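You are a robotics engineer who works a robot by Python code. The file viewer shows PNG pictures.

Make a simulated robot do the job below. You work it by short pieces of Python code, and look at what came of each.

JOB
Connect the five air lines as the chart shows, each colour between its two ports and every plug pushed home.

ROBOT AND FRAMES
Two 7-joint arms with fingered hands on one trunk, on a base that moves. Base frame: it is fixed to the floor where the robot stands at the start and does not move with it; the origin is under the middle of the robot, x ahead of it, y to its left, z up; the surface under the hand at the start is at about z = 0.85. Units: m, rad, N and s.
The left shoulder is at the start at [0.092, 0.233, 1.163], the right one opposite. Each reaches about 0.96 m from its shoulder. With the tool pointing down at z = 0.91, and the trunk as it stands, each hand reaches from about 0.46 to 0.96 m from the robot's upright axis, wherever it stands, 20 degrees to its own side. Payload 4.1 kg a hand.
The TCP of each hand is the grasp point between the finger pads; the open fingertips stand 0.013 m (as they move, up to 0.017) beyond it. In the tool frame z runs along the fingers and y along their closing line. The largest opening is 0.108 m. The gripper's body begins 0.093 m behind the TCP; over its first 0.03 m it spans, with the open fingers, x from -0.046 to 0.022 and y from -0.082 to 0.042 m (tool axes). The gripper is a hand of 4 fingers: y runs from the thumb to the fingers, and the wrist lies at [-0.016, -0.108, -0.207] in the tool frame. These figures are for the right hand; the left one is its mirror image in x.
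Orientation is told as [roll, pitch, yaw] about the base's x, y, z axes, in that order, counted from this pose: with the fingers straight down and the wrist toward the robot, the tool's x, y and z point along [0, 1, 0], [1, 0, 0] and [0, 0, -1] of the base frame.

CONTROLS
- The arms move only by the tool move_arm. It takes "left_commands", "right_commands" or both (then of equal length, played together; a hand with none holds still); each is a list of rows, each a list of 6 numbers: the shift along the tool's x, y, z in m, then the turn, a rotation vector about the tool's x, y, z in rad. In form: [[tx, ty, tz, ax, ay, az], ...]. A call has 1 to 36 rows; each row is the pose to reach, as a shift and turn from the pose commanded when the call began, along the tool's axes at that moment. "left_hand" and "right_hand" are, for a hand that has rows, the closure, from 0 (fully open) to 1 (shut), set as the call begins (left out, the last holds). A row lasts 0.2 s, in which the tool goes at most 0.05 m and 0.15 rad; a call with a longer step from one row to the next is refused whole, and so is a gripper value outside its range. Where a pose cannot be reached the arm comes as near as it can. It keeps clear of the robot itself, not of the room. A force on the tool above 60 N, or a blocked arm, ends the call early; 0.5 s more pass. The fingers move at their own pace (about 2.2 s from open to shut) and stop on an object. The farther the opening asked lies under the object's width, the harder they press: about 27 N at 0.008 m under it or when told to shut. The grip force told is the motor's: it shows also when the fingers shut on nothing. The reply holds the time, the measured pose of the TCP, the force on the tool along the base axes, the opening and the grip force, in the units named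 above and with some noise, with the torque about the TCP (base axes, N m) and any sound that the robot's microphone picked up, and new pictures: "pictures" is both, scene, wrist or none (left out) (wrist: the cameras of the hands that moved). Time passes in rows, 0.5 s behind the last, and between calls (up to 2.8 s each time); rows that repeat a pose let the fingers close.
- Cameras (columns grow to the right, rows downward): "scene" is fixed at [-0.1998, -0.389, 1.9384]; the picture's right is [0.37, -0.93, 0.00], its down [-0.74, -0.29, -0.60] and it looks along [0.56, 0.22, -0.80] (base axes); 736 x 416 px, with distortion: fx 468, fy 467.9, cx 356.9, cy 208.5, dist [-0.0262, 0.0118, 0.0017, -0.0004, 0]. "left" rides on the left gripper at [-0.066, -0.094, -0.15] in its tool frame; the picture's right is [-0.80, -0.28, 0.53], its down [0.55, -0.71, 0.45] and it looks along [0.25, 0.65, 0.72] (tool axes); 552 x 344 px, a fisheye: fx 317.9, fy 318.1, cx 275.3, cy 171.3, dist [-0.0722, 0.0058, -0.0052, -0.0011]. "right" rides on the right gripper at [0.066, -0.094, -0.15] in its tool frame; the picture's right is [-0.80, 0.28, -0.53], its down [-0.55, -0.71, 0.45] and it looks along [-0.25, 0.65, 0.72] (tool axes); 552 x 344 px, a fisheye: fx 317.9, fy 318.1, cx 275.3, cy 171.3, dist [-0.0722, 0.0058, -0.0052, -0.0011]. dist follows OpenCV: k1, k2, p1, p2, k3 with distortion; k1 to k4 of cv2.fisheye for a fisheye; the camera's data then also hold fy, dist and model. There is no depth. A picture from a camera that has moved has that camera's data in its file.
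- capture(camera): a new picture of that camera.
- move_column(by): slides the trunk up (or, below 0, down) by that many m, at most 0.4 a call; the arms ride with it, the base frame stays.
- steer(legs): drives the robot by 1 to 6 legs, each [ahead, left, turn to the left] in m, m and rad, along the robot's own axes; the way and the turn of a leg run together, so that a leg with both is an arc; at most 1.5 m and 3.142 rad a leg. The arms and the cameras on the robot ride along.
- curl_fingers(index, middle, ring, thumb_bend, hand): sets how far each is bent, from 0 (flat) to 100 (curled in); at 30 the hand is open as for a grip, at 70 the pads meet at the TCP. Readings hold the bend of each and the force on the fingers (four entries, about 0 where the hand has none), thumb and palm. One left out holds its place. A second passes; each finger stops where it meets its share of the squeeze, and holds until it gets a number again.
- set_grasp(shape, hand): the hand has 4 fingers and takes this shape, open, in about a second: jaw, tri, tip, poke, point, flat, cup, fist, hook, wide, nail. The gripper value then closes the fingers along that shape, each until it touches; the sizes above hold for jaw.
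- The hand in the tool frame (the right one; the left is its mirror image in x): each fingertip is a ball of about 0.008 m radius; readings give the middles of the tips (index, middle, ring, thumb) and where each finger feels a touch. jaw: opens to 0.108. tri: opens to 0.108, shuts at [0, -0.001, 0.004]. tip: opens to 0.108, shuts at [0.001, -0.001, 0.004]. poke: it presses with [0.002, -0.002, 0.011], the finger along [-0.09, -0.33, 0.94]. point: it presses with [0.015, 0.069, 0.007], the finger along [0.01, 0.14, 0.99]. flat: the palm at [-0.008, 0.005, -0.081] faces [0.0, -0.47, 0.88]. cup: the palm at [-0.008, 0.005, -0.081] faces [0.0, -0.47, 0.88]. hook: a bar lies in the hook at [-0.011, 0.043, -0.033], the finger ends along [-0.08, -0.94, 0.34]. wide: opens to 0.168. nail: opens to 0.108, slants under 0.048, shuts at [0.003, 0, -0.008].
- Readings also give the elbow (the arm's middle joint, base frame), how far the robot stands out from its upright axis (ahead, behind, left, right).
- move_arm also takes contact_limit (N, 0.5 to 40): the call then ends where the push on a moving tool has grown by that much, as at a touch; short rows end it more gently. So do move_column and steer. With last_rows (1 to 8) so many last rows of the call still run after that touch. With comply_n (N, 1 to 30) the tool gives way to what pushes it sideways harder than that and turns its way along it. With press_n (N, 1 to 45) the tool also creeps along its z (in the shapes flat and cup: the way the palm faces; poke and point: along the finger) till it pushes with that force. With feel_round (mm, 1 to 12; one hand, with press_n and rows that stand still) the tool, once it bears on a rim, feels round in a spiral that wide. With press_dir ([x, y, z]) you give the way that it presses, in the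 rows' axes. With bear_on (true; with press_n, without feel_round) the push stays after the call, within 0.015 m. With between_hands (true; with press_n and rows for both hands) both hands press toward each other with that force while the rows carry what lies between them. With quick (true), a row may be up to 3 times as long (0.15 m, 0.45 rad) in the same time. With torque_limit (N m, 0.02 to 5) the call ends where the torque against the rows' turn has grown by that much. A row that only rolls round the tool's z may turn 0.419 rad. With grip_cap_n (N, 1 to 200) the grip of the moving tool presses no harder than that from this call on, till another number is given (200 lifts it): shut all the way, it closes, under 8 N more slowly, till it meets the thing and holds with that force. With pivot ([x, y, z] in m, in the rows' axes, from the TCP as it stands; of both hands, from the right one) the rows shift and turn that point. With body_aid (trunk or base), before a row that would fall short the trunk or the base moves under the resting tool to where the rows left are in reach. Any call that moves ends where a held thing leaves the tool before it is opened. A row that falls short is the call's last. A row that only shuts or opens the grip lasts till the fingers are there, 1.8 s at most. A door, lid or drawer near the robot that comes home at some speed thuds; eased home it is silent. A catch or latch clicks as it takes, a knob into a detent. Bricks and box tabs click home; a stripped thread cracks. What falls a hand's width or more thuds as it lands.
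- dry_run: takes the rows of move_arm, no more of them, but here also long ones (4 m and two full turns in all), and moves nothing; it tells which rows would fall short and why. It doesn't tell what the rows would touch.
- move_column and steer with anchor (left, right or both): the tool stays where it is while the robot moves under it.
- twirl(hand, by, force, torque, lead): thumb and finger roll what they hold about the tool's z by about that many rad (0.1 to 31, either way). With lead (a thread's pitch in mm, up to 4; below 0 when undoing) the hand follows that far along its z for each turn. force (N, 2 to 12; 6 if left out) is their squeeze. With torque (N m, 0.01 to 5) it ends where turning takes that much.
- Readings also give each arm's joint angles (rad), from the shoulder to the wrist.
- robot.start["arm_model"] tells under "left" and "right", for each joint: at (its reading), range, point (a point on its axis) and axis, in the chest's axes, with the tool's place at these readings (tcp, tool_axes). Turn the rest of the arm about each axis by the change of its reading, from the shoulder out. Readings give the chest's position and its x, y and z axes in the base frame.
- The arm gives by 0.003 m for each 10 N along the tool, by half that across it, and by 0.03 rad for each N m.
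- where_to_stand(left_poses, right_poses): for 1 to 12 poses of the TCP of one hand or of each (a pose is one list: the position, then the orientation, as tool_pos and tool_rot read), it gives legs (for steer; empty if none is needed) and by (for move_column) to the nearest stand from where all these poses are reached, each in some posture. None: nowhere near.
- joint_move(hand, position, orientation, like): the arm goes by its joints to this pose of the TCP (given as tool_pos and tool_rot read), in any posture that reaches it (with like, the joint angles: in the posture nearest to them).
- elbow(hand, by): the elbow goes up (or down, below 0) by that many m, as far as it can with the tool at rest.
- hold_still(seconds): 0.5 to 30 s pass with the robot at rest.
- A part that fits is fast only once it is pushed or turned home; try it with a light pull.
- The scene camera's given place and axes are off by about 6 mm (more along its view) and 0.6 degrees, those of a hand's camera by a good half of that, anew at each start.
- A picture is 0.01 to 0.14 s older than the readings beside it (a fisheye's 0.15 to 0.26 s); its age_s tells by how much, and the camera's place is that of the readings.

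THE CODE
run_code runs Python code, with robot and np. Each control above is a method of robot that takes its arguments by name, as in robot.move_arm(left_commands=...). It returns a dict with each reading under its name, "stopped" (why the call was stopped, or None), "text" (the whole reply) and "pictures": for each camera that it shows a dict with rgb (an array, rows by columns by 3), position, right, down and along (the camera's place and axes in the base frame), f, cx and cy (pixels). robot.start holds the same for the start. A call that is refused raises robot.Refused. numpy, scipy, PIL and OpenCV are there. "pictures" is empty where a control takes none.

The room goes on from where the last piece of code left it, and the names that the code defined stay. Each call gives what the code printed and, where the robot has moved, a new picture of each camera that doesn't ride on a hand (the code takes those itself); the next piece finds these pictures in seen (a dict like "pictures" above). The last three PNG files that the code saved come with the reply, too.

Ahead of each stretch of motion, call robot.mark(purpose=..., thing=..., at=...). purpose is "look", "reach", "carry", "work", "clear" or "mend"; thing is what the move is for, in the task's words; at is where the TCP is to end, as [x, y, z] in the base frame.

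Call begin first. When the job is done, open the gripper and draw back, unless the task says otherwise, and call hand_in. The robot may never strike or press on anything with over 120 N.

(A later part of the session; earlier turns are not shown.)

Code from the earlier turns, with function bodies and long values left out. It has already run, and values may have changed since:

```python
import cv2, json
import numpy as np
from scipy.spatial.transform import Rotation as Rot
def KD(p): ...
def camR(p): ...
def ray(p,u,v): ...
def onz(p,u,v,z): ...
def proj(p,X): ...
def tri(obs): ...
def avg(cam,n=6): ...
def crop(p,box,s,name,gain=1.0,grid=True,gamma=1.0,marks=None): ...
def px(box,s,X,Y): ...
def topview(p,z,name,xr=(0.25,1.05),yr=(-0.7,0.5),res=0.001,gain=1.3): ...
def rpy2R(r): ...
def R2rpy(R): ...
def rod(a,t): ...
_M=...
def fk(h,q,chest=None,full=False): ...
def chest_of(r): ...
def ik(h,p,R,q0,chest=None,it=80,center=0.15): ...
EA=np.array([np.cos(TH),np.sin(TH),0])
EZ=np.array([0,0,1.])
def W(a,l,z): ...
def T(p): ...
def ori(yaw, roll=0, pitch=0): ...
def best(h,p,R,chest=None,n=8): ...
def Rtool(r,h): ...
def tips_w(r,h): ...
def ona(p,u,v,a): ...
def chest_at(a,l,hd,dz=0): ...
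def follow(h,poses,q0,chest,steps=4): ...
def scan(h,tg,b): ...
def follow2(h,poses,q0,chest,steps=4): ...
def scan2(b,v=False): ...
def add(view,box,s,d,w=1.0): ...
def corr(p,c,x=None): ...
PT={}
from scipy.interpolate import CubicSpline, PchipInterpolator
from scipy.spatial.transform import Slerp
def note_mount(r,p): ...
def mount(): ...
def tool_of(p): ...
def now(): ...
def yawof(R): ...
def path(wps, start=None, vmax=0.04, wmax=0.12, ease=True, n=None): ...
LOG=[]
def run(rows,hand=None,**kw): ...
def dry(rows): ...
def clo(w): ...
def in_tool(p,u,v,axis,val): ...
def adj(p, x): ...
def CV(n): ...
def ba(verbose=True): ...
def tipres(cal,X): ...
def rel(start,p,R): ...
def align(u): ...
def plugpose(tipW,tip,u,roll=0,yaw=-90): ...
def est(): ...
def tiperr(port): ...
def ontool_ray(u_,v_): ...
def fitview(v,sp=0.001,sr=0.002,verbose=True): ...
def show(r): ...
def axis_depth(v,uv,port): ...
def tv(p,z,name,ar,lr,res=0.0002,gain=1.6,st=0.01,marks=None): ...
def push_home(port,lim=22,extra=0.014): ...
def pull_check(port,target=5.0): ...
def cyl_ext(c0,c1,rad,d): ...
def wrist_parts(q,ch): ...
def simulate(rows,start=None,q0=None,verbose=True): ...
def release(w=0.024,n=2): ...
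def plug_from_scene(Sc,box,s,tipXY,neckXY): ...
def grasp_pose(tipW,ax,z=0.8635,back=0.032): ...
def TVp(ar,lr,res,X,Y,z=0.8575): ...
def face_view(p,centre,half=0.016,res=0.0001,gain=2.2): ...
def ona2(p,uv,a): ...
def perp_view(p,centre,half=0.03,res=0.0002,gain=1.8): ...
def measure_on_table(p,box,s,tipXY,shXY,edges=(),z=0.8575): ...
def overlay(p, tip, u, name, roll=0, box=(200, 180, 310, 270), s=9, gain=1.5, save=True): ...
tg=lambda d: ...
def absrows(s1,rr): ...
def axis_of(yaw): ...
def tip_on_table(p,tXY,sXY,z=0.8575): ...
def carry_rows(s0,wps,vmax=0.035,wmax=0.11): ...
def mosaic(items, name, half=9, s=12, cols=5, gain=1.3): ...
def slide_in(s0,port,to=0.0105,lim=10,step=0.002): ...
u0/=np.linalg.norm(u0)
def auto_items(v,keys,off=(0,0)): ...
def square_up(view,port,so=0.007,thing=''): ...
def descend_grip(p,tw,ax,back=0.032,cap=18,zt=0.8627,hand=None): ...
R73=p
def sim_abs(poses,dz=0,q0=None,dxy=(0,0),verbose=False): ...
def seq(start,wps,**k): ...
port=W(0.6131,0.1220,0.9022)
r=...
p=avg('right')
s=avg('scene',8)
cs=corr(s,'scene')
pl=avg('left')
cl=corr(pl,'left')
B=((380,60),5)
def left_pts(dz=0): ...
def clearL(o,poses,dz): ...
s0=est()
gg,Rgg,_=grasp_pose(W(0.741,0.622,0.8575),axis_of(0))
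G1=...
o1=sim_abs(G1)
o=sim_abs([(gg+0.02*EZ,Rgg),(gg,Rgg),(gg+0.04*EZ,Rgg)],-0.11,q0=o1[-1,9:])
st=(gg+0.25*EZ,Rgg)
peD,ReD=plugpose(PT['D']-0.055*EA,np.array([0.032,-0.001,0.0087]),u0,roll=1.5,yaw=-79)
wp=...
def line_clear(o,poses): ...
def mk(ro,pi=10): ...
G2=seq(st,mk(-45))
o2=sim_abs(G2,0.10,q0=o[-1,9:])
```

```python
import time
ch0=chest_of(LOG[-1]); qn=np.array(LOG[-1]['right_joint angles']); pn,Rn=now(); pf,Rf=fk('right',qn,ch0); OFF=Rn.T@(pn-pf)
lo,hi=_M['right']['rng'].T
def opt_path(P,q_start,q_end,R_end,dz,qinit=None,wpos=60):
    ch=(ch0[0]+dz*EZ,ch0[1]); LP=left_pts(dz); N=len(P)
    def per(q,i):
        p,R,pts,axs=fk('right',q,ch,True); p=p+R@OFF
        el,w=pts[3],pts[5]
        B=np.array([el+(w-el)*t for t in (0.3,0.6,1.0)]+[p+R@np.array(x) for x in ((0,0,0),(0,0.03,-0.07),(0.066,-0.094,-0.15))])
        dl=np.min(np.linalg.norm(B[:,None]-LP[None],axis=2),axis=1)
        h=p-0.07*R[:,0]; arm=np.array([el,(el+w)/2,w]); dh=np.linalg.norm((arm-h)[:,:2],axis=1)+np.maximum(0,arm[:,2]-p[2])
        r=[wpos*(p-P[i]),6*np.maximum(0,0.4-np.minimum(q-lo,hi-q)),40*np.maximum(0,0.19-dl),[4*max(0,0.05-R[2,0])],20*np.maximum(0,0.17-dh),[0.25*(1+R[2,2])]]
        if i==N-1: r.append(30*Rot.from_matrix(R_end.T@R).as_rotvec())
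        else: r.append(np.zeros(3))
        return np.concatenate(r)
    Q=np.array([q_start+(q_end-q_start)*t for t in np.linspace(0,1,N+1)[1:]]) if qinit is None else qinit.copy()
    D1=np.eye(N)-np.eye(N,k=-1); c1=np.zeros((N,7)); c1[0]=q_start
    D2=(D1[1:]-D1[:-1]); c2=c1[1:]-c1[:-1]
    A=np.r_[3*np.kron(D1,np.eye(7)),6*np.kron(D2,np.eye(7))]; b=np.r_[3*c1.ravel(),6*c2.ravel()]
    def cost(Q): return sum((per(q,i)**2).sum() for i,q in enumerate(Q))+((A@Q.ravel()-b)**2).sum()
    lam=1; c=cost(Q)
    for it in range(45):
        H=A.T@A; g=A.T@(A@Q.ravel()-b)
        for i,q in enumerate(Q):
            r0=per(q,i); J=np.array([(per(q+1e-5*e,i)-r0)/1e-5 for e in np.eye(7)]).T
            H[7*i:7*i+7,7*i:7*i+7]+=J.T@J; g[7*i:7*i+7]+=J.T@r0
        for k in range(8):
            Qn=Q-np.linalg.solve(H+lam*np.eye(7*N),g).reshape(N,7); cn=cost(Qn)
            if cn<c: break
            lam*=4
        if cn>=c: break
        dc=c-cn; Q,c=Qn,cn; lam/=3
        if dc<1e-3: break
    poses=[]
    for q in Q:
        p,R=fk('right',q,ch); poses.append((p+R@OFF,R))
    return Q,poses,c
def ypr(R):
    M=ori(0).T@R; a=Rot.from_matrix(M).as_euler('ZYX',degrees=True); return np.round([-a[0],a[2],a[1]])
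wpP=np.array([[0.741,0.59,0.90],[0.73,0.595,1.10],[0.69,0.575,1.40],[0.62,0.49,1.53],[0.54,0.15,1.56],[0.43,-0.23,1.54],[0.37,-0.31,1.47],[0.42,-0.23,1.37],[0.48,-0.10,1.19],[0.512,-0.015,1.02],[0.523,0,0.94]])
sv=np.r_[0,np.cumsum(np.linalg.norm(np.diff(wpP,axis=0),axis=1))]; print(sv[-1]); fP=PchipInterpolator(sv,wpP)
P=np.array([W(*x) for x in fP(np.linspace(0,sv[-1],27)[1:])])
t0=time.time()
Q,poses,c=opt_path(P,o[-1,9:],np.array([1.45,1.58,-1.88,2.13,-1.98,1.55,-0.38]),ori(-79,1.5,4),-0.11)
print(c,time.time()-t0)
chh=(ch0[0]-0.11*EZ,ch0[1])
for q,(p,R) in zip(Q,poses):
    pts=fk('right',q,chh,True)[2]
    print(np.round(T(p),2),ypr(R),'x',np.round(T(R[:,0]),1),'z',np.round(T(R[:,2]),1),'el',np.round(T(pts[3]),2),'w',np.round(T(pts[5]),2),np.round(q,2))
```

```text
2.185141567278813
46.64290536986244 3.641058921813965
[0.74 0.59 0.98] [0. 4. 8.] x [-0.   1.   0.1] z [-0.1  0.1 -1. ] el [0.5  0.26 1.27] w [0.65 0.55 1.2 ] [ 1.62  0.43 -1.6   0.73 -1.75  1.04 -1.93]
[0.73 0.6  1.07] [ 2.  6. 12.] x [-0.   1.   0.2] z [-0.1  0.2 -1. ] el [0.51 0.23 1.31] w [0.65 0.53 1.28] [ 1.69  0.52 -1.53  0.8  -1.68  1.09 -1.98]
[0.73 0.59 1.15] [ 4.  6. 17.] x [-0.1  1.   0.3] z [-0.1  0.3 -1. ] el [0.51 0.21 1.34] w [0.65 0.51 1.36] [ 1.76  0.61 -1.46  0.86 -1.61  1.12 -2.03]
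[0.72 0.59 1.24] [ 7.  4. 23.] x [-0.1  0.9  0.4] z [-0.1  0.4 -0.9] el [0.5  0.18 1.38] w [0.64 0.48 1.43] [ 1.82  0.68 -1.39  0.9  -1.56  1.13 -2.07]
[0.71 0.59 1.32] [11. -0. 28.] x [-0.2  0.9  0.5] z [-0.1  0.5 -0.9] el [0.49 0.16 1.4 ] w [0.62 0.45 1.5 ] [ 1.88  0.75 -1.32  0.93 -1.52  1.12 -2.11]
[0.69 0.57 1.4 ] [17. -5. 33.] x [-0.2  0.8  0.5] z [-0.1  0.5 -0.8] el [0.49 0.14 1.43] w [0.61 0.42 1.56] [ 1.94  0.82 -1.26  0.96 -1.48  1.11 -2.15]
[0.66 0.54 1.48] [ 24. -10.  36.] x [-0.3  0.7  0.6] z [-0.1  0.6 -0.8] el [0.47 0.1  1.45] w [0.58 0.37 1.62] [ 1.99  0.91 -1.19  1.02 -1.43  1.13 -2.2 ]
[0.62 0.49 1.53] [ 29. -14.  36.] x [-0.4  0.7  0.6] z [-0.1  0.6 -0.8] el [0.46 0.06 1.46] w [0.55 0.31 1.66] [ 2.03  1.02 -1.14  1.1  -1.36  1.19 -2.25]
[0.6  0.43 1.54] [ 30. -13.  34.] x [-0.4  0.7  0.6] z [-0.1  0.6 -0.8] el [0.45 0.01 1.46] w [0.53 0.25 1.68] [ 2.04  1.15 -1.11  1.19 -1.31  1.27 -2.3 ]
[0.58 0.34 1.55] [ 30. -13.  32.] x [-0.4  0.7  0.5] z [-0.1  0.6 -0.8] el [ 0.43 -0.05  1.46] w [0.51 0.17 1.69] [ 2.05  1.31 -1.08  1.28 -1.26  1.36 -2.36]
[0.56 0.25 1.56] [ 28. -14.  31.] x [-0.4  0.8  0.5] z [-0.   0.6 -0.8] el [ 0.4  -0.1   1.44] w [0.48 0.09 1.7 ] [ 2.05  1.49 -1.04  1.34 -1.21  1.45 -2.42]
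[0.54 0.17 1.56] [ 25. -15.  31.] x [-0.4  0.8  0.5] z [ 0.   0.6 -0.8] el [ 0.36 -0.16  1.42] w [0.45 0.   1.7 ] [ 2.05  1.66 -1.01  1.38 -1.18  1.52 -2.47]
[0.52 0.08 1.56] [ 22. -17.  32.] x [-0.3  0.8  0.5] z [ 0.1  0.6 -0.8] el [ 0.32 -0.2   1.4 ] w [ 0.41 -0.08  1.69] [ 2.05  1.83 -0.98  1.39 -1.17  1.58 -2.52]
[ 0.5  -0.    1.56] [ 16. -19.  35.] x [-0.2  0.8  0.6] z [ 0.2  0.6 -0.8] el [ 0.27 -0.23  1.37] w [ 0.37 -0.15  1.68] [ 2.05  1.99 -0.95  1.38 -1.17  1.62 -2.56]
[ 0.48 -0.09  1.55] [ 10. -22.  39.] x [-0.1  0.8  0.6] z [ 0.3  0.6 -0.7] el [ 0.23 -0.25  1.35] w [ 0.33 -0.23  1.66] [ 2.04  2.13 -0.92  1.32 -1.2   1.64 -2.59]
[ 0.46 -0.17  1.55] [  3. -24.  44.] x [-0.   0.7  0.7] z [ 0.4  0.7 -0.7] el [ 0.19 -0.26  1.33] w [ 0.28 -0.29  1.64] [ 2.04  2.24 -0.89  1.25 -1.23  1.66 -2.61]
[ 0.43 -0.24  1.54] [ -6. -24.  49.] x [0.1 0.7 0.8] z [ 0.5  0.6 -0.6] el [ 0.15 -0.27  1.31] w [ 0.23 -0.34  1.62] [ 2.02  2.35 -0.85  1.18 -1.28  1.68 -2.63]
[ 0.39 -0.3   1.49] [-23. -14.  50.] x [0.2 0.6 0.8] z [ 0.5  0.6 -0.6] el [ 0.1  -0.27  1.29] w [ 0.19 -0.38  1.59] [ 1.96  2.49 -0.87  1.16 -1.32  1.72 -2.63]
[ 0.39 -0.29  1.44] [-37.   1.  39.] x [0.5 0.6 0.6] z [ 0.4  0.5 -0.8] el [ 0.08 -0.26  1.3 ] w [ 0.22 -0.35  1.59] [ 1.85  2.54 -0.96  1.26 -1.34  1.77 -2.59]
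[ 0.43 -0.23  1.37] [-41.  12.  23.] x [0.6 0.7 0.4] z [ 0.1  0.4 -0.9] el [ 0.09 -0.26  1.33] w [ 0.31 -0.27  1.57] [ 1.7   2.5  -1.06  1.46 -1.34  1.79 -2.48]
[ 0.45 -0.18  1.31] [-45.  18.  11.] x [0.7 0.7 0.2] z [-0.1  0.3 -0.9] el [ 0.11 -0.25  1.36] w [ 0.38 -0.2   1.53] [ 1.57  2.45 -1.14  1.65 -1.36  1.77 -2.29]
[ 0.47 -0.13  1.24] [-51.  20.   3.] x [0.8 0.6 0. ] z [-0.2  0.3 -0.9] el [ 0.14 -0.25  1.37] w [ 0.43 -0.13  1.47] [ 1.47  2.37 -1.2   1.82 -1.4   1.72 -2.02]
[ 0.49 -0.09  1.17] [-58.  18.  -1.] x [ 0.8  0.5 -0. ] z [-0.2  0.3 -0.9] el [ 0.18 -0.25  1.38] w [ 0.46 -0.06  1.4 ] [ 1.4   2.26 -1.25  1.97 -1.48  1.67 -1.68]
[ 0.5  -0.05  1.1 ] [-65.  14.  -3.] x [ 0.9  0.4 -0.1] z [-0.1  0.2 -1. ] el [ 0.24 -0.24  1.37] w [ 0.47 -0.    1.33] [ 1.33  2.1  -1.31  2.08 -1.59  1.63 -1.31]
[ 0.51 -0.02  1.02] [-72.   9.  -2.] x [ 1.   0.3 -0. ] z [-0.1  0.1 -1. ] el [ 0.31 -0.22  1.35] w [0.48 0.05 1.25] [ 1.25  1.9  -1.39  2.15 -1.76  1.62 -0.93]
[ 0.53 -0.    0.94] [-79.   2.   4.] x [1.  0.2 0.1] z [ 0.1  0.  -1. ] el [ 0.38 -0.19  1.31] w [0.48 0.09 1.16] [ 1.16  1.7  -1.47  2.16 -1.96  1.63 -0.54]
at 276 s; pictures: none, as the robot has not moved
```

```python
def oy(yaw,roll,pitch):
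    return ori(0)@Rot.from_euler('ZYX',[-yaw,pitch,roll],degrees=True).as_matrix()
LIFT=[(W(0.738,0.592,0.98),oy(0,2,7)),(W(0.725,0.605,1.22),oy(5,0,20)),(W(0.71,0.615,1.40),oy(12,-5,33)),(W(0.69,0.61,1.48),oy(16,-8,37)),(W(0.65,0.58,1.53),oy(20,-11,38))]
TRAV=[(W(0.57,0.46,1.55),oy(25,-13,37)),(W(0.53,0.17,1.555),oy(22,-15,35)),(W(0.48,-0.08,1.55),oy(10,-21,40)),(W(0.41,-0.22,1.52),oy(-6,-21,47)),(W(0.385,-0.255,1.46),oy(-22,-10,44))]
DOWN=[(W(0.42,-0.21,1.38),oy(-36,7,28)),(W(0.465,-0.13,1.25),oy(-50,16,8)),(W(0.50,-0.05,1.10),oy(-65,12,2)),(W(0.515,-0.012,1.0),oy(-75,5,3)),(W(0.523,0.0,0.94),ori(-79,1.5,4)),(peD,ReD)]
G2=seq((gg,Rgg),LIFT+TRAV+DOWN); o2=sim_abs(G2,-0.11,q0=o[1,9:])
print(len(G2),'margin',o2[:,1].min().round(2),'err',o2[:,2].max().round(4),'left',clearL(o2,G2,-0.11).min().round(3),'dq',np.abs(np.diff(o2[:,9:],axis=0)).max().round(2))
print(np.round(np.c_[[T(g[0]) for g in G2],o2[:,:2],o2[:,3:9],clearL(o2,G2,-0.11),o2[:,9:]],2)[::3])
s0=est()
test=G1[3::4]+[G1[-1]]+[(gg+0.11*EZ,Rgg)]+[(a+0.11*EZ,b) for a,b in LIFT+TRAV+DOWN]
d=dry([rel(s0,*a) for a in test])
```

```text
67 margin 0.02 err 0.0 left 0.175 dq 0.18
[[ 0.74  0.59  0.88  0.75  0.57  0.49  0.28  1.21  0.69  0.54  1.12  0.32  1.51  0.31 -1.68  0.61 -1.85  0.95 -1.88]
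 [ 0.74  0.59  0.99  0.75  0.75  0.5   0.26  1.27  0.69  0.53  1.23  0.24  1.64  0.44 -1.63  0.79 -1.79  1.04 -1.86]
 [ 0.73  0.6   1.09  0.74  0.86  0.5   0.22  1.33  0.68  0.5   1.32  0.18  1.74  0.55 -1.57  0.89 -1.73  1.06 -1.88]
 [ 0.73  0.6   1.19  0.74  0.87  0.5   0.21  1.37  0.68  0.48  1.41  0.18  1.83  0.62 -1.49  0.9  -1.65  1.09 -1.95]
 [ 0.72  0.61  1.3   0.73  0.82  0.49  0.2   1.4   0.67  0.46  1.49  0.2   1.91  0.66 -1.41  0.85 -1.57  1.1  -2.04]
 [ 0.71  0.61  1.4   0.72  0.71  0.47  0.2   1.43  0.66  0.43  1.57  0.22  1.98  0.67 -1.32  0.74 -1.49  1.1  -2.14]
 [ 0.68  0.6   1.5   0.69  0.64  0.45  0.19  1.47  0.64  0.4   1.64  0.25  2.08  0.69 -1.25  0.68 -1.44  1.15 -2.21]
 [ 0.61  0.54  1.54  0.64  0.81  0.45  0.11  1.49  0.58  0.34  1.69  0.23  2.12  0.9  -1.21  1.   -1.43  1.2  -2.1 ]
 [ 0.57  0.45  1.55  0.59  0.74  0.44  0.01  1.48  0.53  0.24  1.7   0.25  2.12  1.15 -1.15  1.29 -1.38  1.27 -2.07]
 [ 0.55  0.35  1.55  0.57  0.67  0.41 -0.06  1.46  0.51  0.14  1.7   0.33  2.1   1.37 -1.1   1.43 -1.32  1.34 -2.11]
 [ 0.54  0.24  1.55  0.55  0.59  0.38 -0.13  1.44  0.49  0.04  1.7   0.42  2.07  1.58 -1.04  1.48 -1.24  1.42 -2.23]
 [ 0.52  0.14  1.55  0.52  0.51  0.33 -0.19  1.41  0.46 -0.07  1.69  0.51  2.04  1.78 -0.99  1.48 -1.17  1.49 -2.36]
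 [ 0.51  0.03  1.55  0.47  0.46  0.27 -0.23  1.38  0.41 -0.17  1.67  0.61  1.99  1.98 -0.93  1.45 -1.14  1.54 -2.45]
 [ 0.48 -0.07  1.55  0.42  0.42  0.22 -0.25  1.35  0.36 -0.27  1.65  0.71  1.95  2.14 -0.9   1.36 -1.12  1.59 -2.57]
 [ 0.44 -0.17  1.54  0.34  0.26  0.16 -0.26  1.32  0.28 -0.35  1.62  0.8   1.95  2.31 -0.88  1.28 -1.15  1.65 -2.62]
 [ 0.39 -0.24  1.49  0.28  0.1   0.11 -0.27  1.29  0.21 -0.39  1.58  0.87  1.98  2.47 -0.9   1.27 -1.24  1.73 -2.62]
 [ 0.4  -0.24  1.42  0.31  0.02  0.08 -0.27  1.29  0.24 -0.36  1.56  0.86  1.94  2.54 -1.01  1.44 -1.33  1.78 -2.54]
 [ 0.43 -0.19  1.34  0.39  0.03  0.08 -0.26  1.31  0.32 -0.28  1.55  0.78  1.77  2.53 -1.12  1.67 -1.36  1.74 -2.34]
 [ 0.46 -0.13  1.26  0.45  0.12  0.11 -0.25  1.36  0.4  -0.19  1.5   0.7   1.54  2.45 -1.19  1.87 -1.41  1.66 -2.03]
 [ 0.49 -0.08  1.17  0.51  0.23  0.15 -0.25  1.39  0.46 -0.11  1.42  0.65  1.34  2.33 -1.21  2.07 -1.51  1.53 -1.61]
 [ 0.5  -0.04  1.07  0.56  0.33  0.25 -0.23  1.38  0.5  -0.02  1.32  0.64  1.14  2.1  -1.18  2.18 -1.68  1.53 -1.12]
 [ 0.52 -0.01  0.98  0.58  0.31  0.35 -0.21  1.32  0.53  0.06  1.21  0.62  1.02  1.78 -1.23  2.2  -1.91  1.66 -0.65]
 [ 0.53  0.    0.91  0.59  0.37  0.39 -0.18  1.28  0.54  0.08  1.14  0.64  0.99  1.63 -1.36  2.13 -2.03  1.64 -0.48]]
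23 rows; every row is in reach
right fingertips at the last pose, as now bent (base frame): [[0.489, -0.224, 1.014], [0.469, -0.22, 1.013], [0.449, -0.203, 1.086], [0.484, -0.202, 1.015]]
at 276 s; pictures: scene
```

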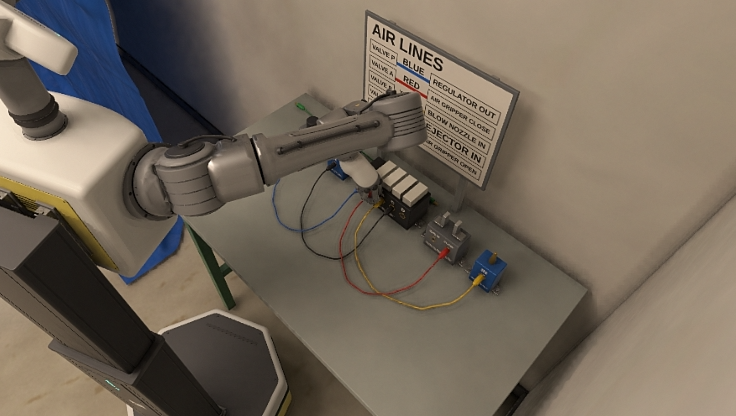

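```python
c=corr(R73,'right'); print('right wall foot',[T(onz(c,*uv,0.0)) for uv in ((138,76),(232,3),(130,71))])
tw=W(0.7403,0.6195,0.8575); ax=axis_of(0)
gp,Rg,yw=grasp_pose(tw,ax); hov=gp+0.02*EZ
robot.mark(purpose='clear',thing='red plug in VALVE A',at=(est()[0]+0.03*EZ).tolist())
r=release(0.019,3)
s0=est()
wps=[(s0[0]+0.028*EZ-0.006*EA,s0[1]),(W(0.55,0.18,0.975),ori(-78,1.5,4)),(W(0.54,0.42,1.0),ori(-40,1.5,4)),(W(0.63,0.565,1.0),ori(-12,1.5,4)),(hov+0.11*EZ,Rg)]
rows=path(wps,start=s0,vmax=0.04,wmax=0.12); d=dry(rows); assert 'every row' in d['text']
print(np.round([T(a[0]) for a in absrows(s0,rows)],3)[:4])
robot.mark(purpose='reach',thing='green air line plug (first end)',at=gp.tolist())
r=run(rows)
p=avg('right'); R83=p; c=corr(p,'right')
crop(p,(0,0,552,344),2,'a.png',gain=1.3,marks=[proj(c,np.array([tw,tw-0.014*ax,tw-0.0493*ax]))[i] for i in range(3)])
```

```text
right wall foot [array([-0.566 , -0.5504,  0.    ]), array([-1.6217, -0.5366,  0.    ]), array([-0.5671, -0.6017,  0.    ])]
t 276.8 stopped  | T [0.5949 0.1181 0.9085] yaw -92.5 tilt [1.7 4.4 0.1] F(a,l,z) [0.8 0.4 0.8] ('mean', array([ 0.92, -0.04,  0.5 ])) w 0.0217 grip 0.0 ff [0.0, 0.8, 0.0, 0.0, 0.1, 0.0] q [1.279, 1.103, -1.817, 1.634, -1.834, 1.491, -0.195] elbow [ 0.5  -0.03  1.34]
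   right_touch [None, [-0.0067, 0.0339, 0.001], None, None]
   right joints allow a turn about the tool's z of [6.109, -3.491]
20 rows; every row is in reach
right fingertips at the last pose, as now bent (base frame): [[0.935, 0.237, 0.99], [0.926, 0.22, 0.99], [0.898, 0.209, 1.059], [0.898, 0.243, 0.991]]
[[0.591 0.118 0.927]
 [0.578 0.126 0.951]
 [0.559 0.155 0.967]
 [0.549 0.186 0.976]]
t 281.5 stopped  | T [0.7403 0.5905 0.9936] yaw 0.2 tilt [1.5 3.7 0.1] F(a,l,z) [ 0.7 -0.5  1.2]  w 0.0203 grip 0.2 ff [0.0, 0.0, 0.0, 0.0, 0.1, 0.0] q [1.491, 0.318, -1.604, 0.646, -1.936, 0.984, -1.862] elbow [0.49 0.28 1.32]
   right joints allow a turn about the tool's z of [0.349, -0.698]
at 281 s; pictures: scene, a.png
```

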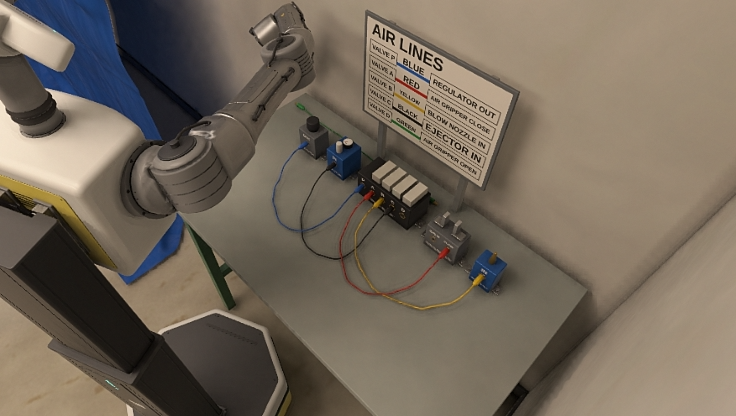

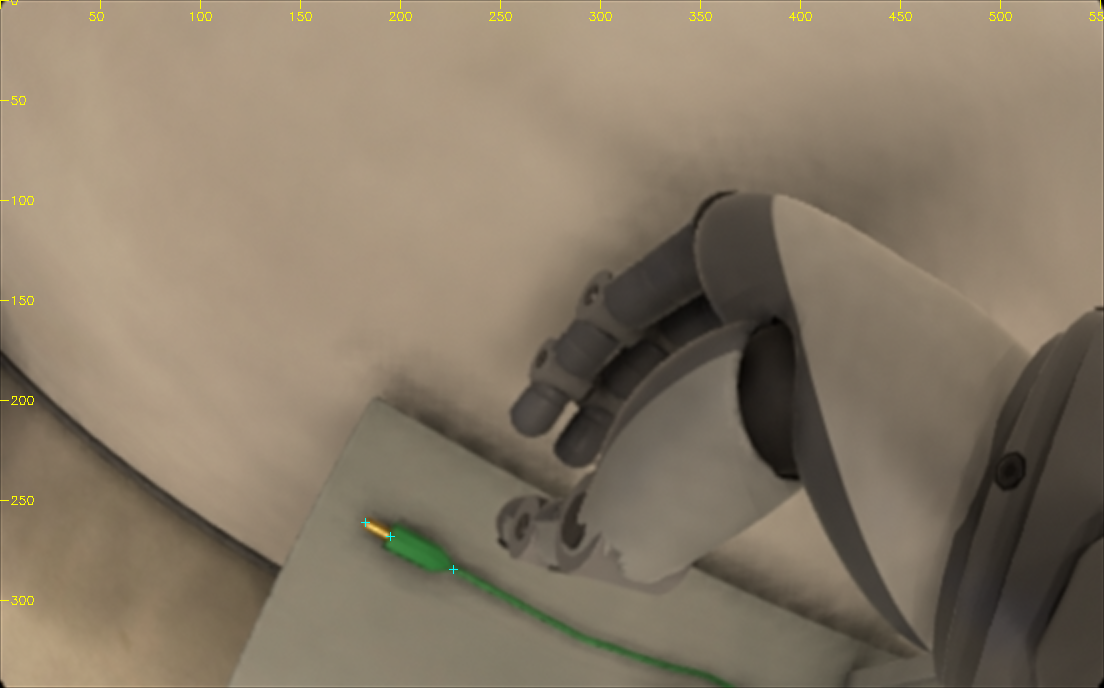

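```python
r=robot.move_column(by=-0.11); LOG.append(r); show(r); print(r['chest position'])
p=avg('right'); R84=p; c=corr(p,'right')
crop(p,(190,190,300,290),9,'b.png',gain=1.8,marks=[proj(c,np.array([tw,tw-0.014*ax,tw-0.0493*ax]))[i] for i in range(3)])
```

```text
t 283.3 stopped  | T [0.7422 0.5889 0.8842] yaw 0.2 tilt [1.4 3.7 0. ] F(a,l,z) [-1.1  0.4  0.6]  w 0.0203 grip 0.0 ff [0.0, 0.0, 0.1, 0.1, 0.0, 0.0] q [1.494, 0.319, -1.607, 0.648, -1.929, 0.984, -1.862] elbow [0.49 0.28 1.21]
[0.0898, 0.2762, 1.2245]
at 283 s; pictures: scene, b.png
```

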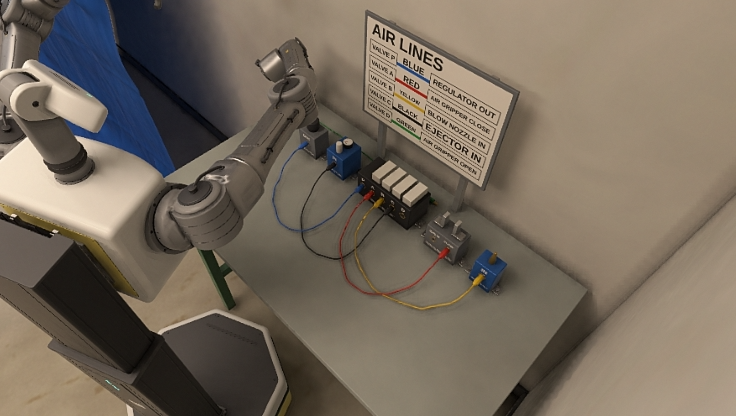

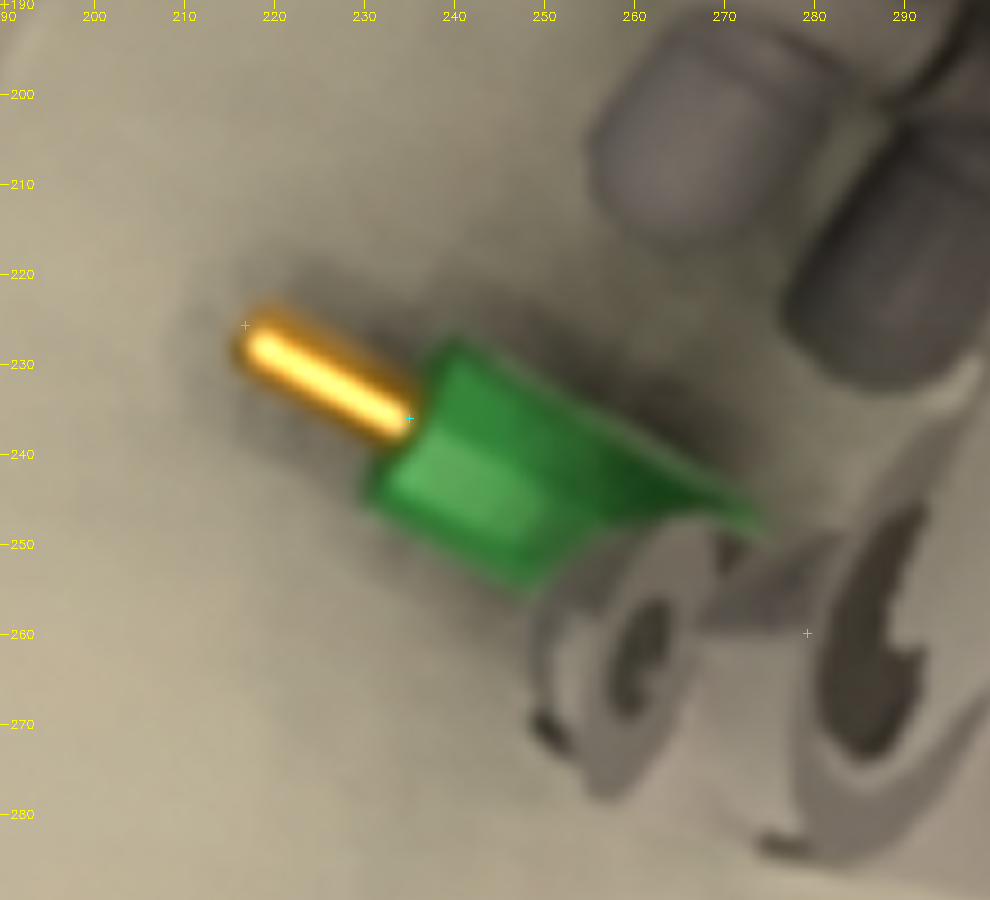

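```python
tw,ax=measure_on_table(R84,(190,190),9,(245,335),(407,421),edges=[((458,335),(745,492)),((362,503),(522,595))])
print(T(tw))
r=descend_grip(R84,tw,ax,hand=clo(0.0235))
p=avg('right'); R85=p; crop(p,(200,180,310,270),9,'b.png',gain=1.8)
```

```text
stem 0.0136 yaws [np.float64(1.7), np.float64(0.3), np.float64(-1.7)]
[0.7396 0.6192 0.8575]
grasp [0.7404 0.5868 0.8635] 0.20047826522725087 shift [ -1.7497  -3.1271 -19.0087]
t 284.6 stopped  | T [0.7399 0.5858 0.8639] yaw 0.2 tilt [1.3 4.3 0. ] F(a,l,z) [ 0.5 -0.2  2.8]  w 0.0241 grip 0.0 ff [0.1, 2.2, 0.0, 0.1, 0.0, 0.1] q [1.468, 0.314, -1.616, 0.644, -1.943, 0.953, -1.841] elbow [0.49 0.28 1.2 ]
   right_touch [None, [-0.0141, 0.0164, 0.0114], None, None]
   right joints allow a turn about the tool's z of [0.349, -0.698]
t 286.9 stopped  | T [0.7394 0.5854 0.8632] yaw 0.2 tilt [1.3 4.3 0. ] F(a,l,z) [ 0.8 -0.4  2.9] ('mean', array([ 0.73, -0.32,  2.91])) w 0.0113 grip 18.1 ff [7.8, 10.2, 0.1, 0.0, 15.4, 0.0] q [1.466, 0.312, -1.618, 0.641, -1.944, 0.951, -1.841] elbow [0.48 0.28 1.2 ]
   right_touch [[0.0087, 0.0084, 0.0045], [-0.0084, 0.0085, 0.005], None, [0.0009, -0.0048, 0.0034]]
   right joints allow a turn about the tool's z of [0.349, -0.698]
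[[0.0081, 0.014, 0.0033], [-0.0089, 0.0129, 0.0029], [-0.0266, -0.0062, -0.0702], [0.0011, -0.0106, 0.0033]]
at 287 s; pictures: scene, b.png
```

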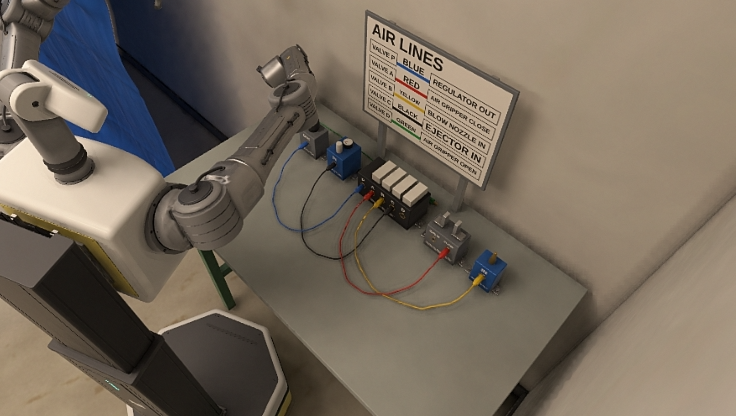

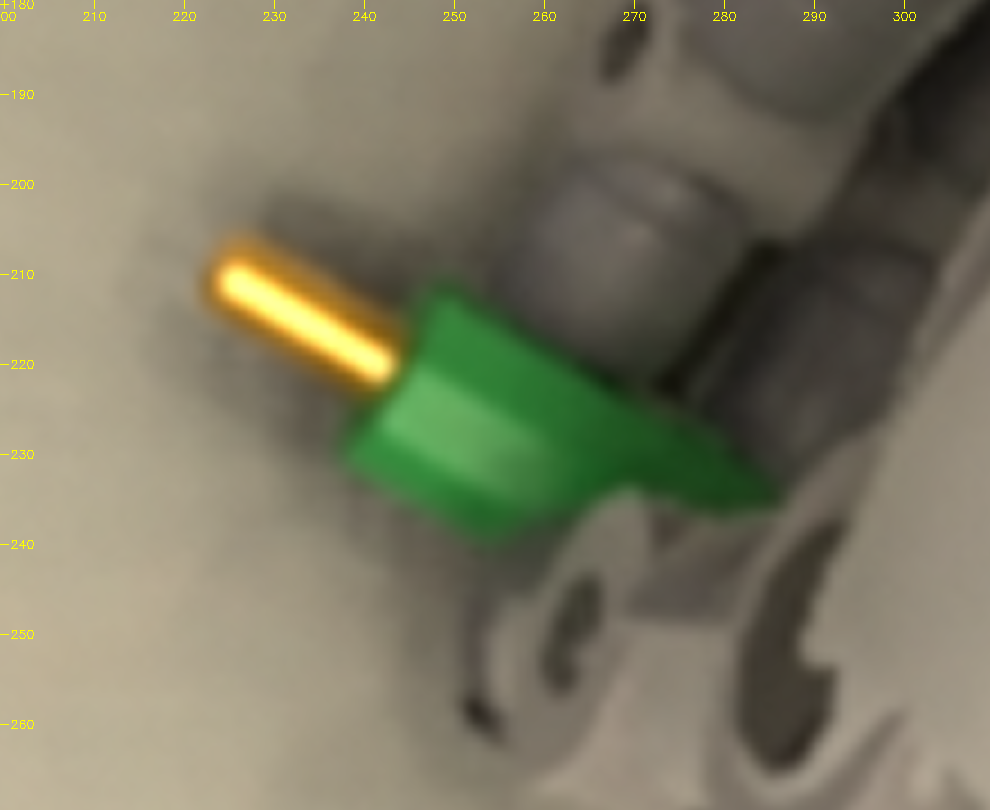

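```python
tip,u=tip_on_table(R85,(218,270),(392,372)); tipG=tip.copy()
def timed(s0,wps,vfun,wmax=0.12):
    # waypoints -> rows, with a speed (m per row) that depends on the place and on the way left
    Ps=np.array([s0[0]]+[w[0] for w in wps]); Rs=Rot.from_matrix([s0[1]]+[w[1] for w in wps])
    s=np.r_[0,np.cumsum(np.linalg.norm(np.diff(Ps,axis=0),axis=1))]; f=PchipInterpolator(s,T(Ps)); sl=Slerp(s,Rs)
    x=0; out=[]; R=s0[1]
    while x<s[-1]-1e-9:
        st=vfun(f(x),x,s[-1]-x)
        while True:
            xn=min(s[-1],x+st); Rn_=sl(xn).as_matrix()
            if Rot.from_matrix(R.T@Rn_).magnitude()<=wmax: break
            st*=0.9
        x=xn; R=Rn_; out.append((W(*f(x)),R))
    return out
s0=est()
L=[(s0[0]+0.02*EZ,s0[1]),(W(0.736,0.592,0.98),oy(0,2,7)),(W(0.725,0.605,1.22),oy(5,0,20)),(W(0.712,0.618,1.40),oy(12,-5,33)),(W(0.695,0.612,1.48),oy(16,-8,37)),(W(0.675,0.597,1.515),oy(18,-10,38))]
PL=timed(s0,L,lambda p,x,left: min(0.004+0.9*x,np.interp(p[2],[1.2,1.36,1.46,1.55],[0.042,0.016,0.013,0.016]),0.005+0.4*left))
rows=[rel(s0,*a) for a in PL]; print(len(rows),np.round([T(a[0])[2] for a in PL],3))
d=dry(rows); o=sim_abs(PL); print(o[:,1].min(),clearL(o,PL,0).min(),o[:,0].max())
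```

```text
tip [0.0322 0.0011 0.0083] sh [0.0185 0.0009 0.0072] len 0.013812831473855413 u [0.997  0.0157 0.0762] dz 0.0005181036676049633
29 [0.867 0.875 0.889 0.916 0.958 1.    1.042 1.084 1.126 1.168 1.21  1.25  1.284 1.312 1.336 1.356 1.372 1.388 1.403 1.417 1.432 1.446 1.459 1.471 1.483 1.495 1.506 1.513 1.515]
29 rows; every row is in reach
right fingertips at the last pose, as now bent (base frame): [[0.876, 0.276, 1.518], [0.874, 0.262, 1.508], [0.837, 0.209, 1.551], [0.851, 0.275, 1.511]]
0.6111932542715436 0.17721033640071232 0.7469494926969077
at 287 s; pictures: scene
```

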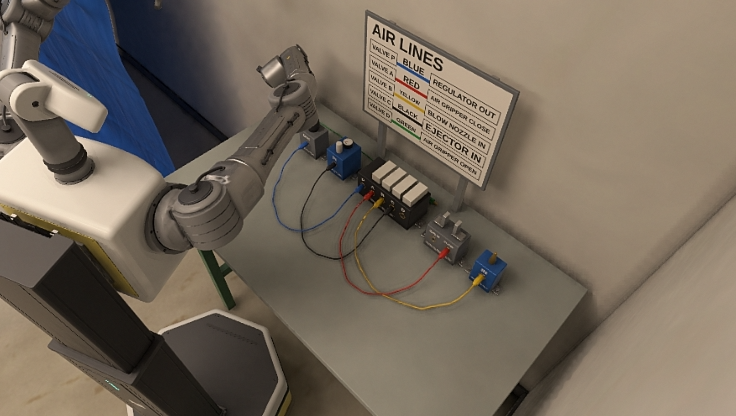

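```python
robot.mark(purpose='carry',thing='green air line: lift it out from behind the devices, on its way to VALVE D',at=PL[-1][0].tolist())
r=run(rows); print(r['right_fingertips'])
p=avg('right',3); R86=p; crop(p,(0,0,552,344),2,'a.png',gain=1.3)
pl=avg('left',3); crop(pl,(0,0,552,344),2,'b.png',gain=1.3)
s=avg('scene',3); crop(s,(200,0,420,200),4,'c.png',gain=1.4)
```

```text
t 293.9 stopped  | T [0.6753 0.5983 1.5121] yaw 11.7 tilt [-7.2 37.8 -2.5] F(a,l,z) [-0.2 -0.5  0.4]  w 0.0104 grip 18.4 ff [7.6, 6.7, 0.0, 0.0, 14.5, 0.0] q [2.07, 0.703, -1.162, 0.719, -1.518, 1.187, -2.18] elbow [0.45 0.18 1.47]
   right_touch [[0.0094, 0.0086, 0.004], [-0.0088, 0.0075, 0.0042], None, [0.0003, -0.0062, 0.0037]]
   right joints allow a turn about the tool's z of [0.524, -0.524]
[[0.0094, 0.0131, 0.0039], [-0.0098, 0.0128, 0.0033], [-0.0274, -0.0052, -0.0709], [0.0011, -0.0106, 0.0033]]
at 298 s; pictures: scene, a.png, b.png, c.png
```

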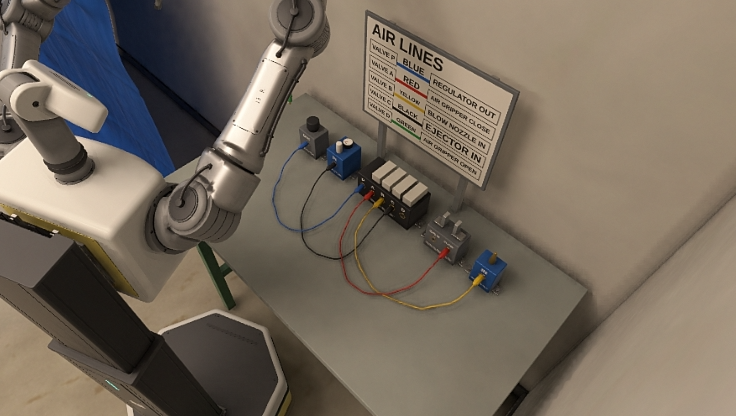

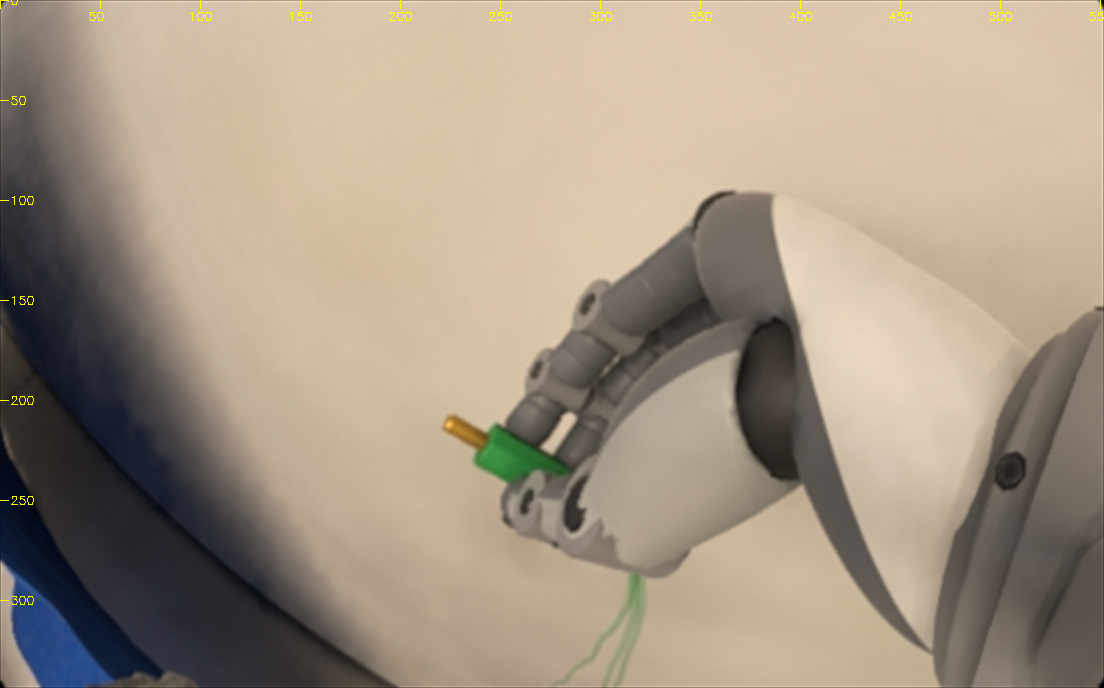

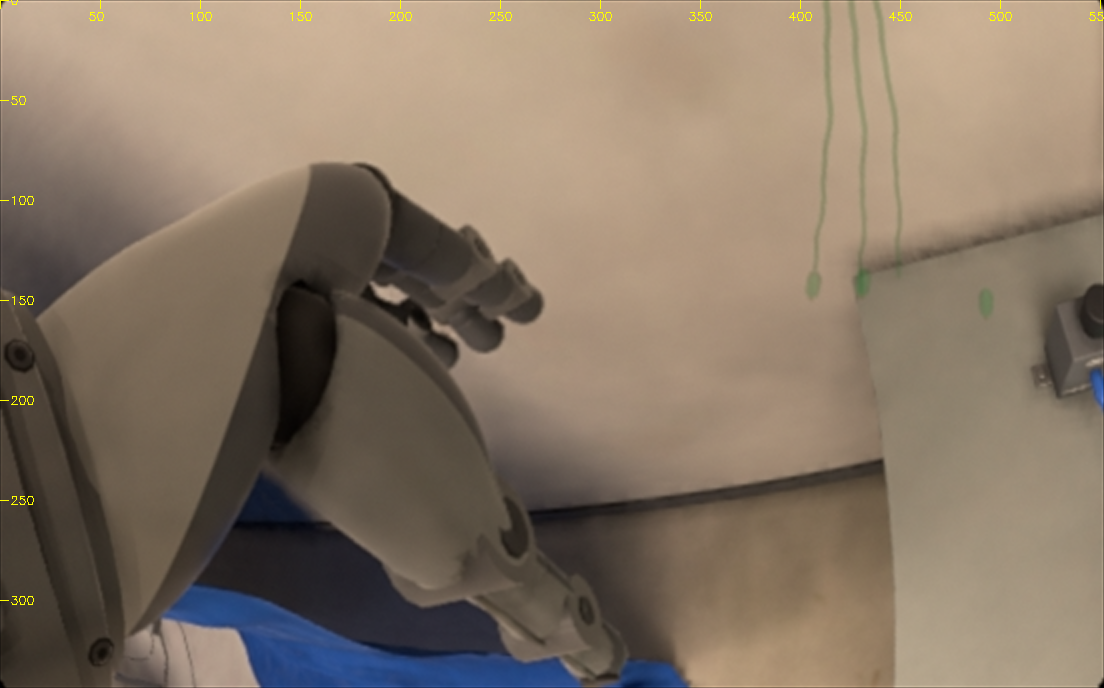

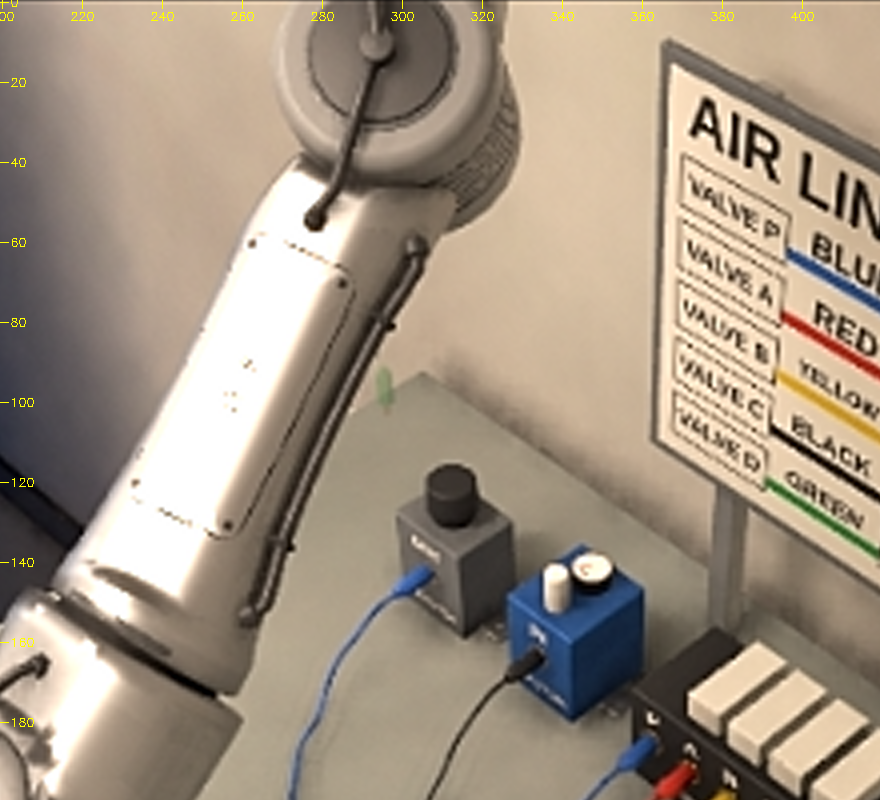

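```python
def green_mask(rgb):
    a=np.asarray(rgb,np.float32); return (a[...,1]>a[...,0]*1.25+4)&(a[...,1]>a[...,2]*1.25+4)
def plug_px(p,box=None):
    m=green_mask(p['rgb']).astype(np.uint8)
    if box is not None:
        mm=np.zeros_like(m); mm[box[1]:box[3],box[0]:box[2]]=1; m*=mm
    e=cv2.erode(m,np.ones((3,3),np.uint8)); ys,xs=np.nonzero(e)
    if len(xs)==0: return None
    k=ys>ys.max()-12; return xs[k].mean(),ys[k].mean()
hp=now()[0]
for i in range(14):
    rr=robot.capture(camera='left'); q=rr['pictures']['left']; uv=plug_px(q,(330,60,552,260))
    if uv is None: print(i,None); continue
    o_,d_=ray(corr(q,'left'),*uv); b=(o_-hp)@d_; t=-b+np.sqrt(b*b-((o_-hp)@(o_-hp)-0.565**2))
    print(rr.get('t'),np.round(uv,1),np.round(T(o_+t*d_),3))
crop(q,(300,0,552,260),3,'a.png',gain=1.3)
```

```text
None [503.4 159.2] [0.663 0.501 0.957]
None [510.5 157.6] [0.661 0.486 0.96 ]
None [454.9 150.7] [0.706 0.59  0.949]
None [419.8 145.1] [0.732 0.655 0.954]
None [447.6 151.2] [0.708 0.605 0.949]
None [502.4 158.2] [0.665 0.502 0.957]
None [508.1 158.5] [0.661 0.492 0.959]
None [458.9 152.4] [0.701 0.583 0.949]
None [425.7 145.7] [0.728 0.644 0.952]
None [446.3 149.8] [0.712 0.606 0.949]
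None [499. 158.] [0.668 0.509 0.955]
None [510.  159.4] [0.658 0.488 0.959]
None [466.2 154. ] [0.694 0.57  0.949]
None [427.5 145.9] [0.728 0.641 0.952]
at 305 s; pictures: a.png
```

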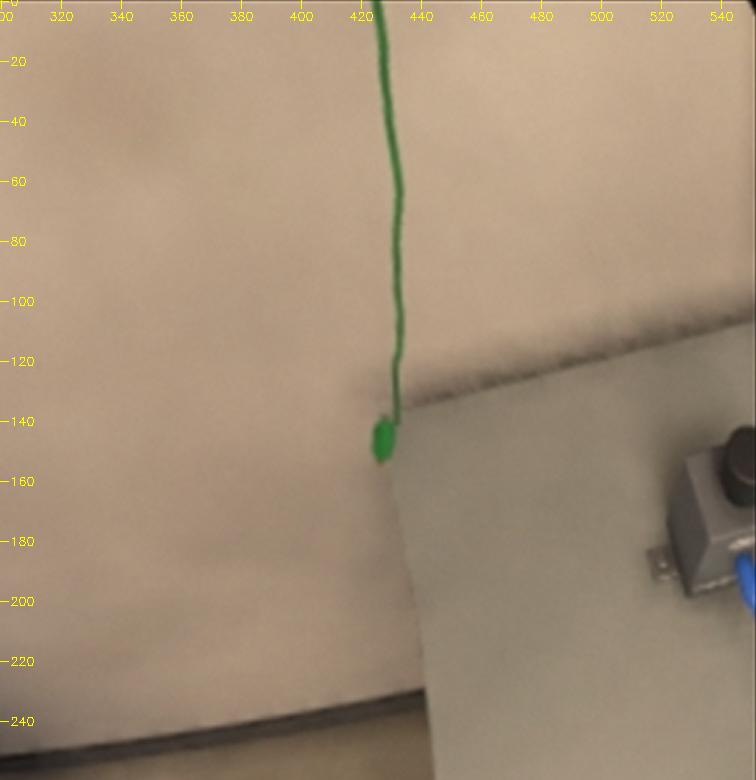

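```python
def shaped(s0,PLs,n=7):
    # moving average over one swing period, so the carry adds no swing
    P=np.array([s0[0]]*(n-1)+[a[0] for a in PLs]+[PLs[-1][0]]*(n-1)); R=[s0[1]]*(n-1)+[a[1] for a in PLs]+[PLs[-1][1]]*(n-1)
    return [(P[i:i+n].mean(0),Rot.from_matrix(R[i:i+n]).mean().as_matrix()) for i in range(len(P)-n+1)]
s0=est()
TR=[(W(0.62,0.565,1.545),oy(22,-12,38)),(W(0.545,0.45,1.56),oy(25,-13,37)),(W(0.505,0.17,1.56),oy(22,-15,35)),(W(0.465,-0.08,1.555),oy(10,-21,40)),(W(0.405,-0.22,1.53),oy(-8,-20,46)),(W(0.375,-0.255,1.475),oy(-22,-10,45))]
PT_=shaped(s0,timed(s0,TR,lambda p,x,left:0.043))
rows=[rel(s0,*a) for a in PT_]; d=dry(rows); o=sim_abs(PT_)
print(np.round(np.c_[[T(g[0]) for g in PT_],o[:,1:2],o[:,3:9],clearL(o,PT_,0),line_clear(o,PT_)],2))
DN=[(W(0.385,-0.245,1.425),oy(-28,-3,39)),(W(0.42,-0.205,1.365),oy(-38,8,27)),(W(0.465,-0.13,1.24),oy(-52,16,8)),(W(0.50,-0.05,1.10),oy(-65,12,2)),(W(0.515,-0.012,1.0),oy(-75,5,3)),(W(0.523,0.0,0.94),ori(-79,1.5,4)),(peD,ReD)]
d=dry([rel(s0,*a) for a in TR+DN])
```

```text
29 rows; every row is in reach
right fingertips at the last pose, as now bent (base frame): [[0.253, -0.391, 1.477], [0.244, -0.4, 1.465], [0.179, -0.423, 1.502], [0.234, -0.377, 1.468]]
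[[ 0.67  0.6   1.52  0.71  0.45  0.18  1.47  0.63  0.39  1.66  0.26  0.27]
 [ 0.66  0.59  1.52  0.76  0.45  0.17  1.47  0.62  0.39  1.67  0.26  0.27]
 [ 0.65  0.58  1.53  0.81  0.45  0.15  1.48  0.61  0.38  1.67  0.25  0.27]
 [ 0.63  0.56  1.53  0.79  0.45  0.13  1.48  0.59  0.36  1.68  0.24  0.27]
 [ 0.61  0.54  1.54  0.78  0.45  0.11  1.49  0.57  0.34  1.69  0.23  0.27]
 [ 0.59  0.51  1.55  0.75  0.44  0.08  1.49  0.56  0.31  1.7   0.23  0.27]
 [ 0.57  0.48  1.55  0.73  0.44  0.05  1.49  0.54  0.28  1.7   0.24  0.28]
 [ 0.55  0.44  1.56  0.7   0.43  0.01  1.49  0.52  0.24  1.71  0.25  0.27]
 [ 0.54  0.4   1.56  0.67  0.42 -0.02  1.48  0.5   0.2   1.71  0.28  0.27]
 [ 0.53  0.36  1.56  0.64  0.41 -0.05  1.47  0.49  0.16  1.71  0.31  0.27]
 [ 0.52  0.32  1.56  0.61  0.4  -0.09  1.46  0.48  0.12  1.71  0.34  0.27]
 [ 0.52  0.28  1.56  0.58  0.38 -0.11  1.45  0.47  0.08  1.71  0.38  0.27]
 [ 0.51  0.23  1.56  0.55  0.36 -0.14  1.44  0.46  0.03  1.7   0.42  0.26]
 [ 0.51  0.19  1.56  0.52  0.34 -0.17  1.42  0.45 -0.01  1.7   0.46  0.26]
 [ 0.5   0.15  1.56  0.49  0.32 -0.19  1.41  0.44 -0.06  1.7   0.5   0.25]
 [ 0.5   0.11  1.56  0.46  0.3  -0.21  1.4   0.42 -0.1   1.69  0.54  0.25]
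 [ 0.49  0.06  1.56  0.44  0.28 -0.22  1.38  0.41 -0.14  1.68  0.58  0.25]
 [ 0.48  0.02  1.56  0.41  0.26 -0.23  1.37  0.39 -0.18  1.67  0.62  0.24]
 [ 0.47 -0.02  1.56  0.39  0.23 -0.24  1.36  0.36 -0.22  1.66  0.66  0.24]
 [ 0.46 -0.06  1.55  0.37  0.21 -0.25  1.35  0.34 -0.26  1.66  0.7   0.24]
 [ 0.45 -0.1   1.55  0.33  0.19 -0.26  1.34  0.31 -0.29  1.64  0.74  0.23]
 [ 0.44 -0.14  1.54  0.27  0.16 -0.26  1.33  0.29 -0.32  1.63  0.78  0.23]
 [ 0.42 -0.18  1.53  0.21  0.14 -0.26  1.32  0.26 -0.35  1.62  0.81  0.23]
 [ 0.41 -0.2   1.52  0.16  0.12 -0.27  1.31  0.24 -0.37  1.61  0.83  0.23]
 [ 0.4  -0.22  1.51  0.12  0.11 -0.27  1.3   0.22 -0.38  1.6   0.85  0.22]
 [ 0.39 -0.24  1.5   0.09  0.1  -0.27  1.3   0.21 -0.39  1.59  0.87  0.22]
 [ 0.38 -0.25  1.49  0.06  0.09 -0.27  1.29  0.2  -0.39  1.58  0.88  0.22]
 [ 0.38 -0.25  1.48  0.05  0.09 -0.27  1.29  0.19 -0.39  1.58  0.88  0.22]
 [ 0.38 -0.25  1.48  0.04  0.09 -0.27  1.28  0.19 -0.4   1.57  0.88  0.22]]
13 rows; every row is in reach
right fingertips at the last pose, as now bent (base frame): [[0.489, -0.226, 0.903], [0.472, -0.222, 0.902], [0.452, -0.203, 0.975], [0.486, -0.2, 0.904]]
at 310 s; pictures: scene
```

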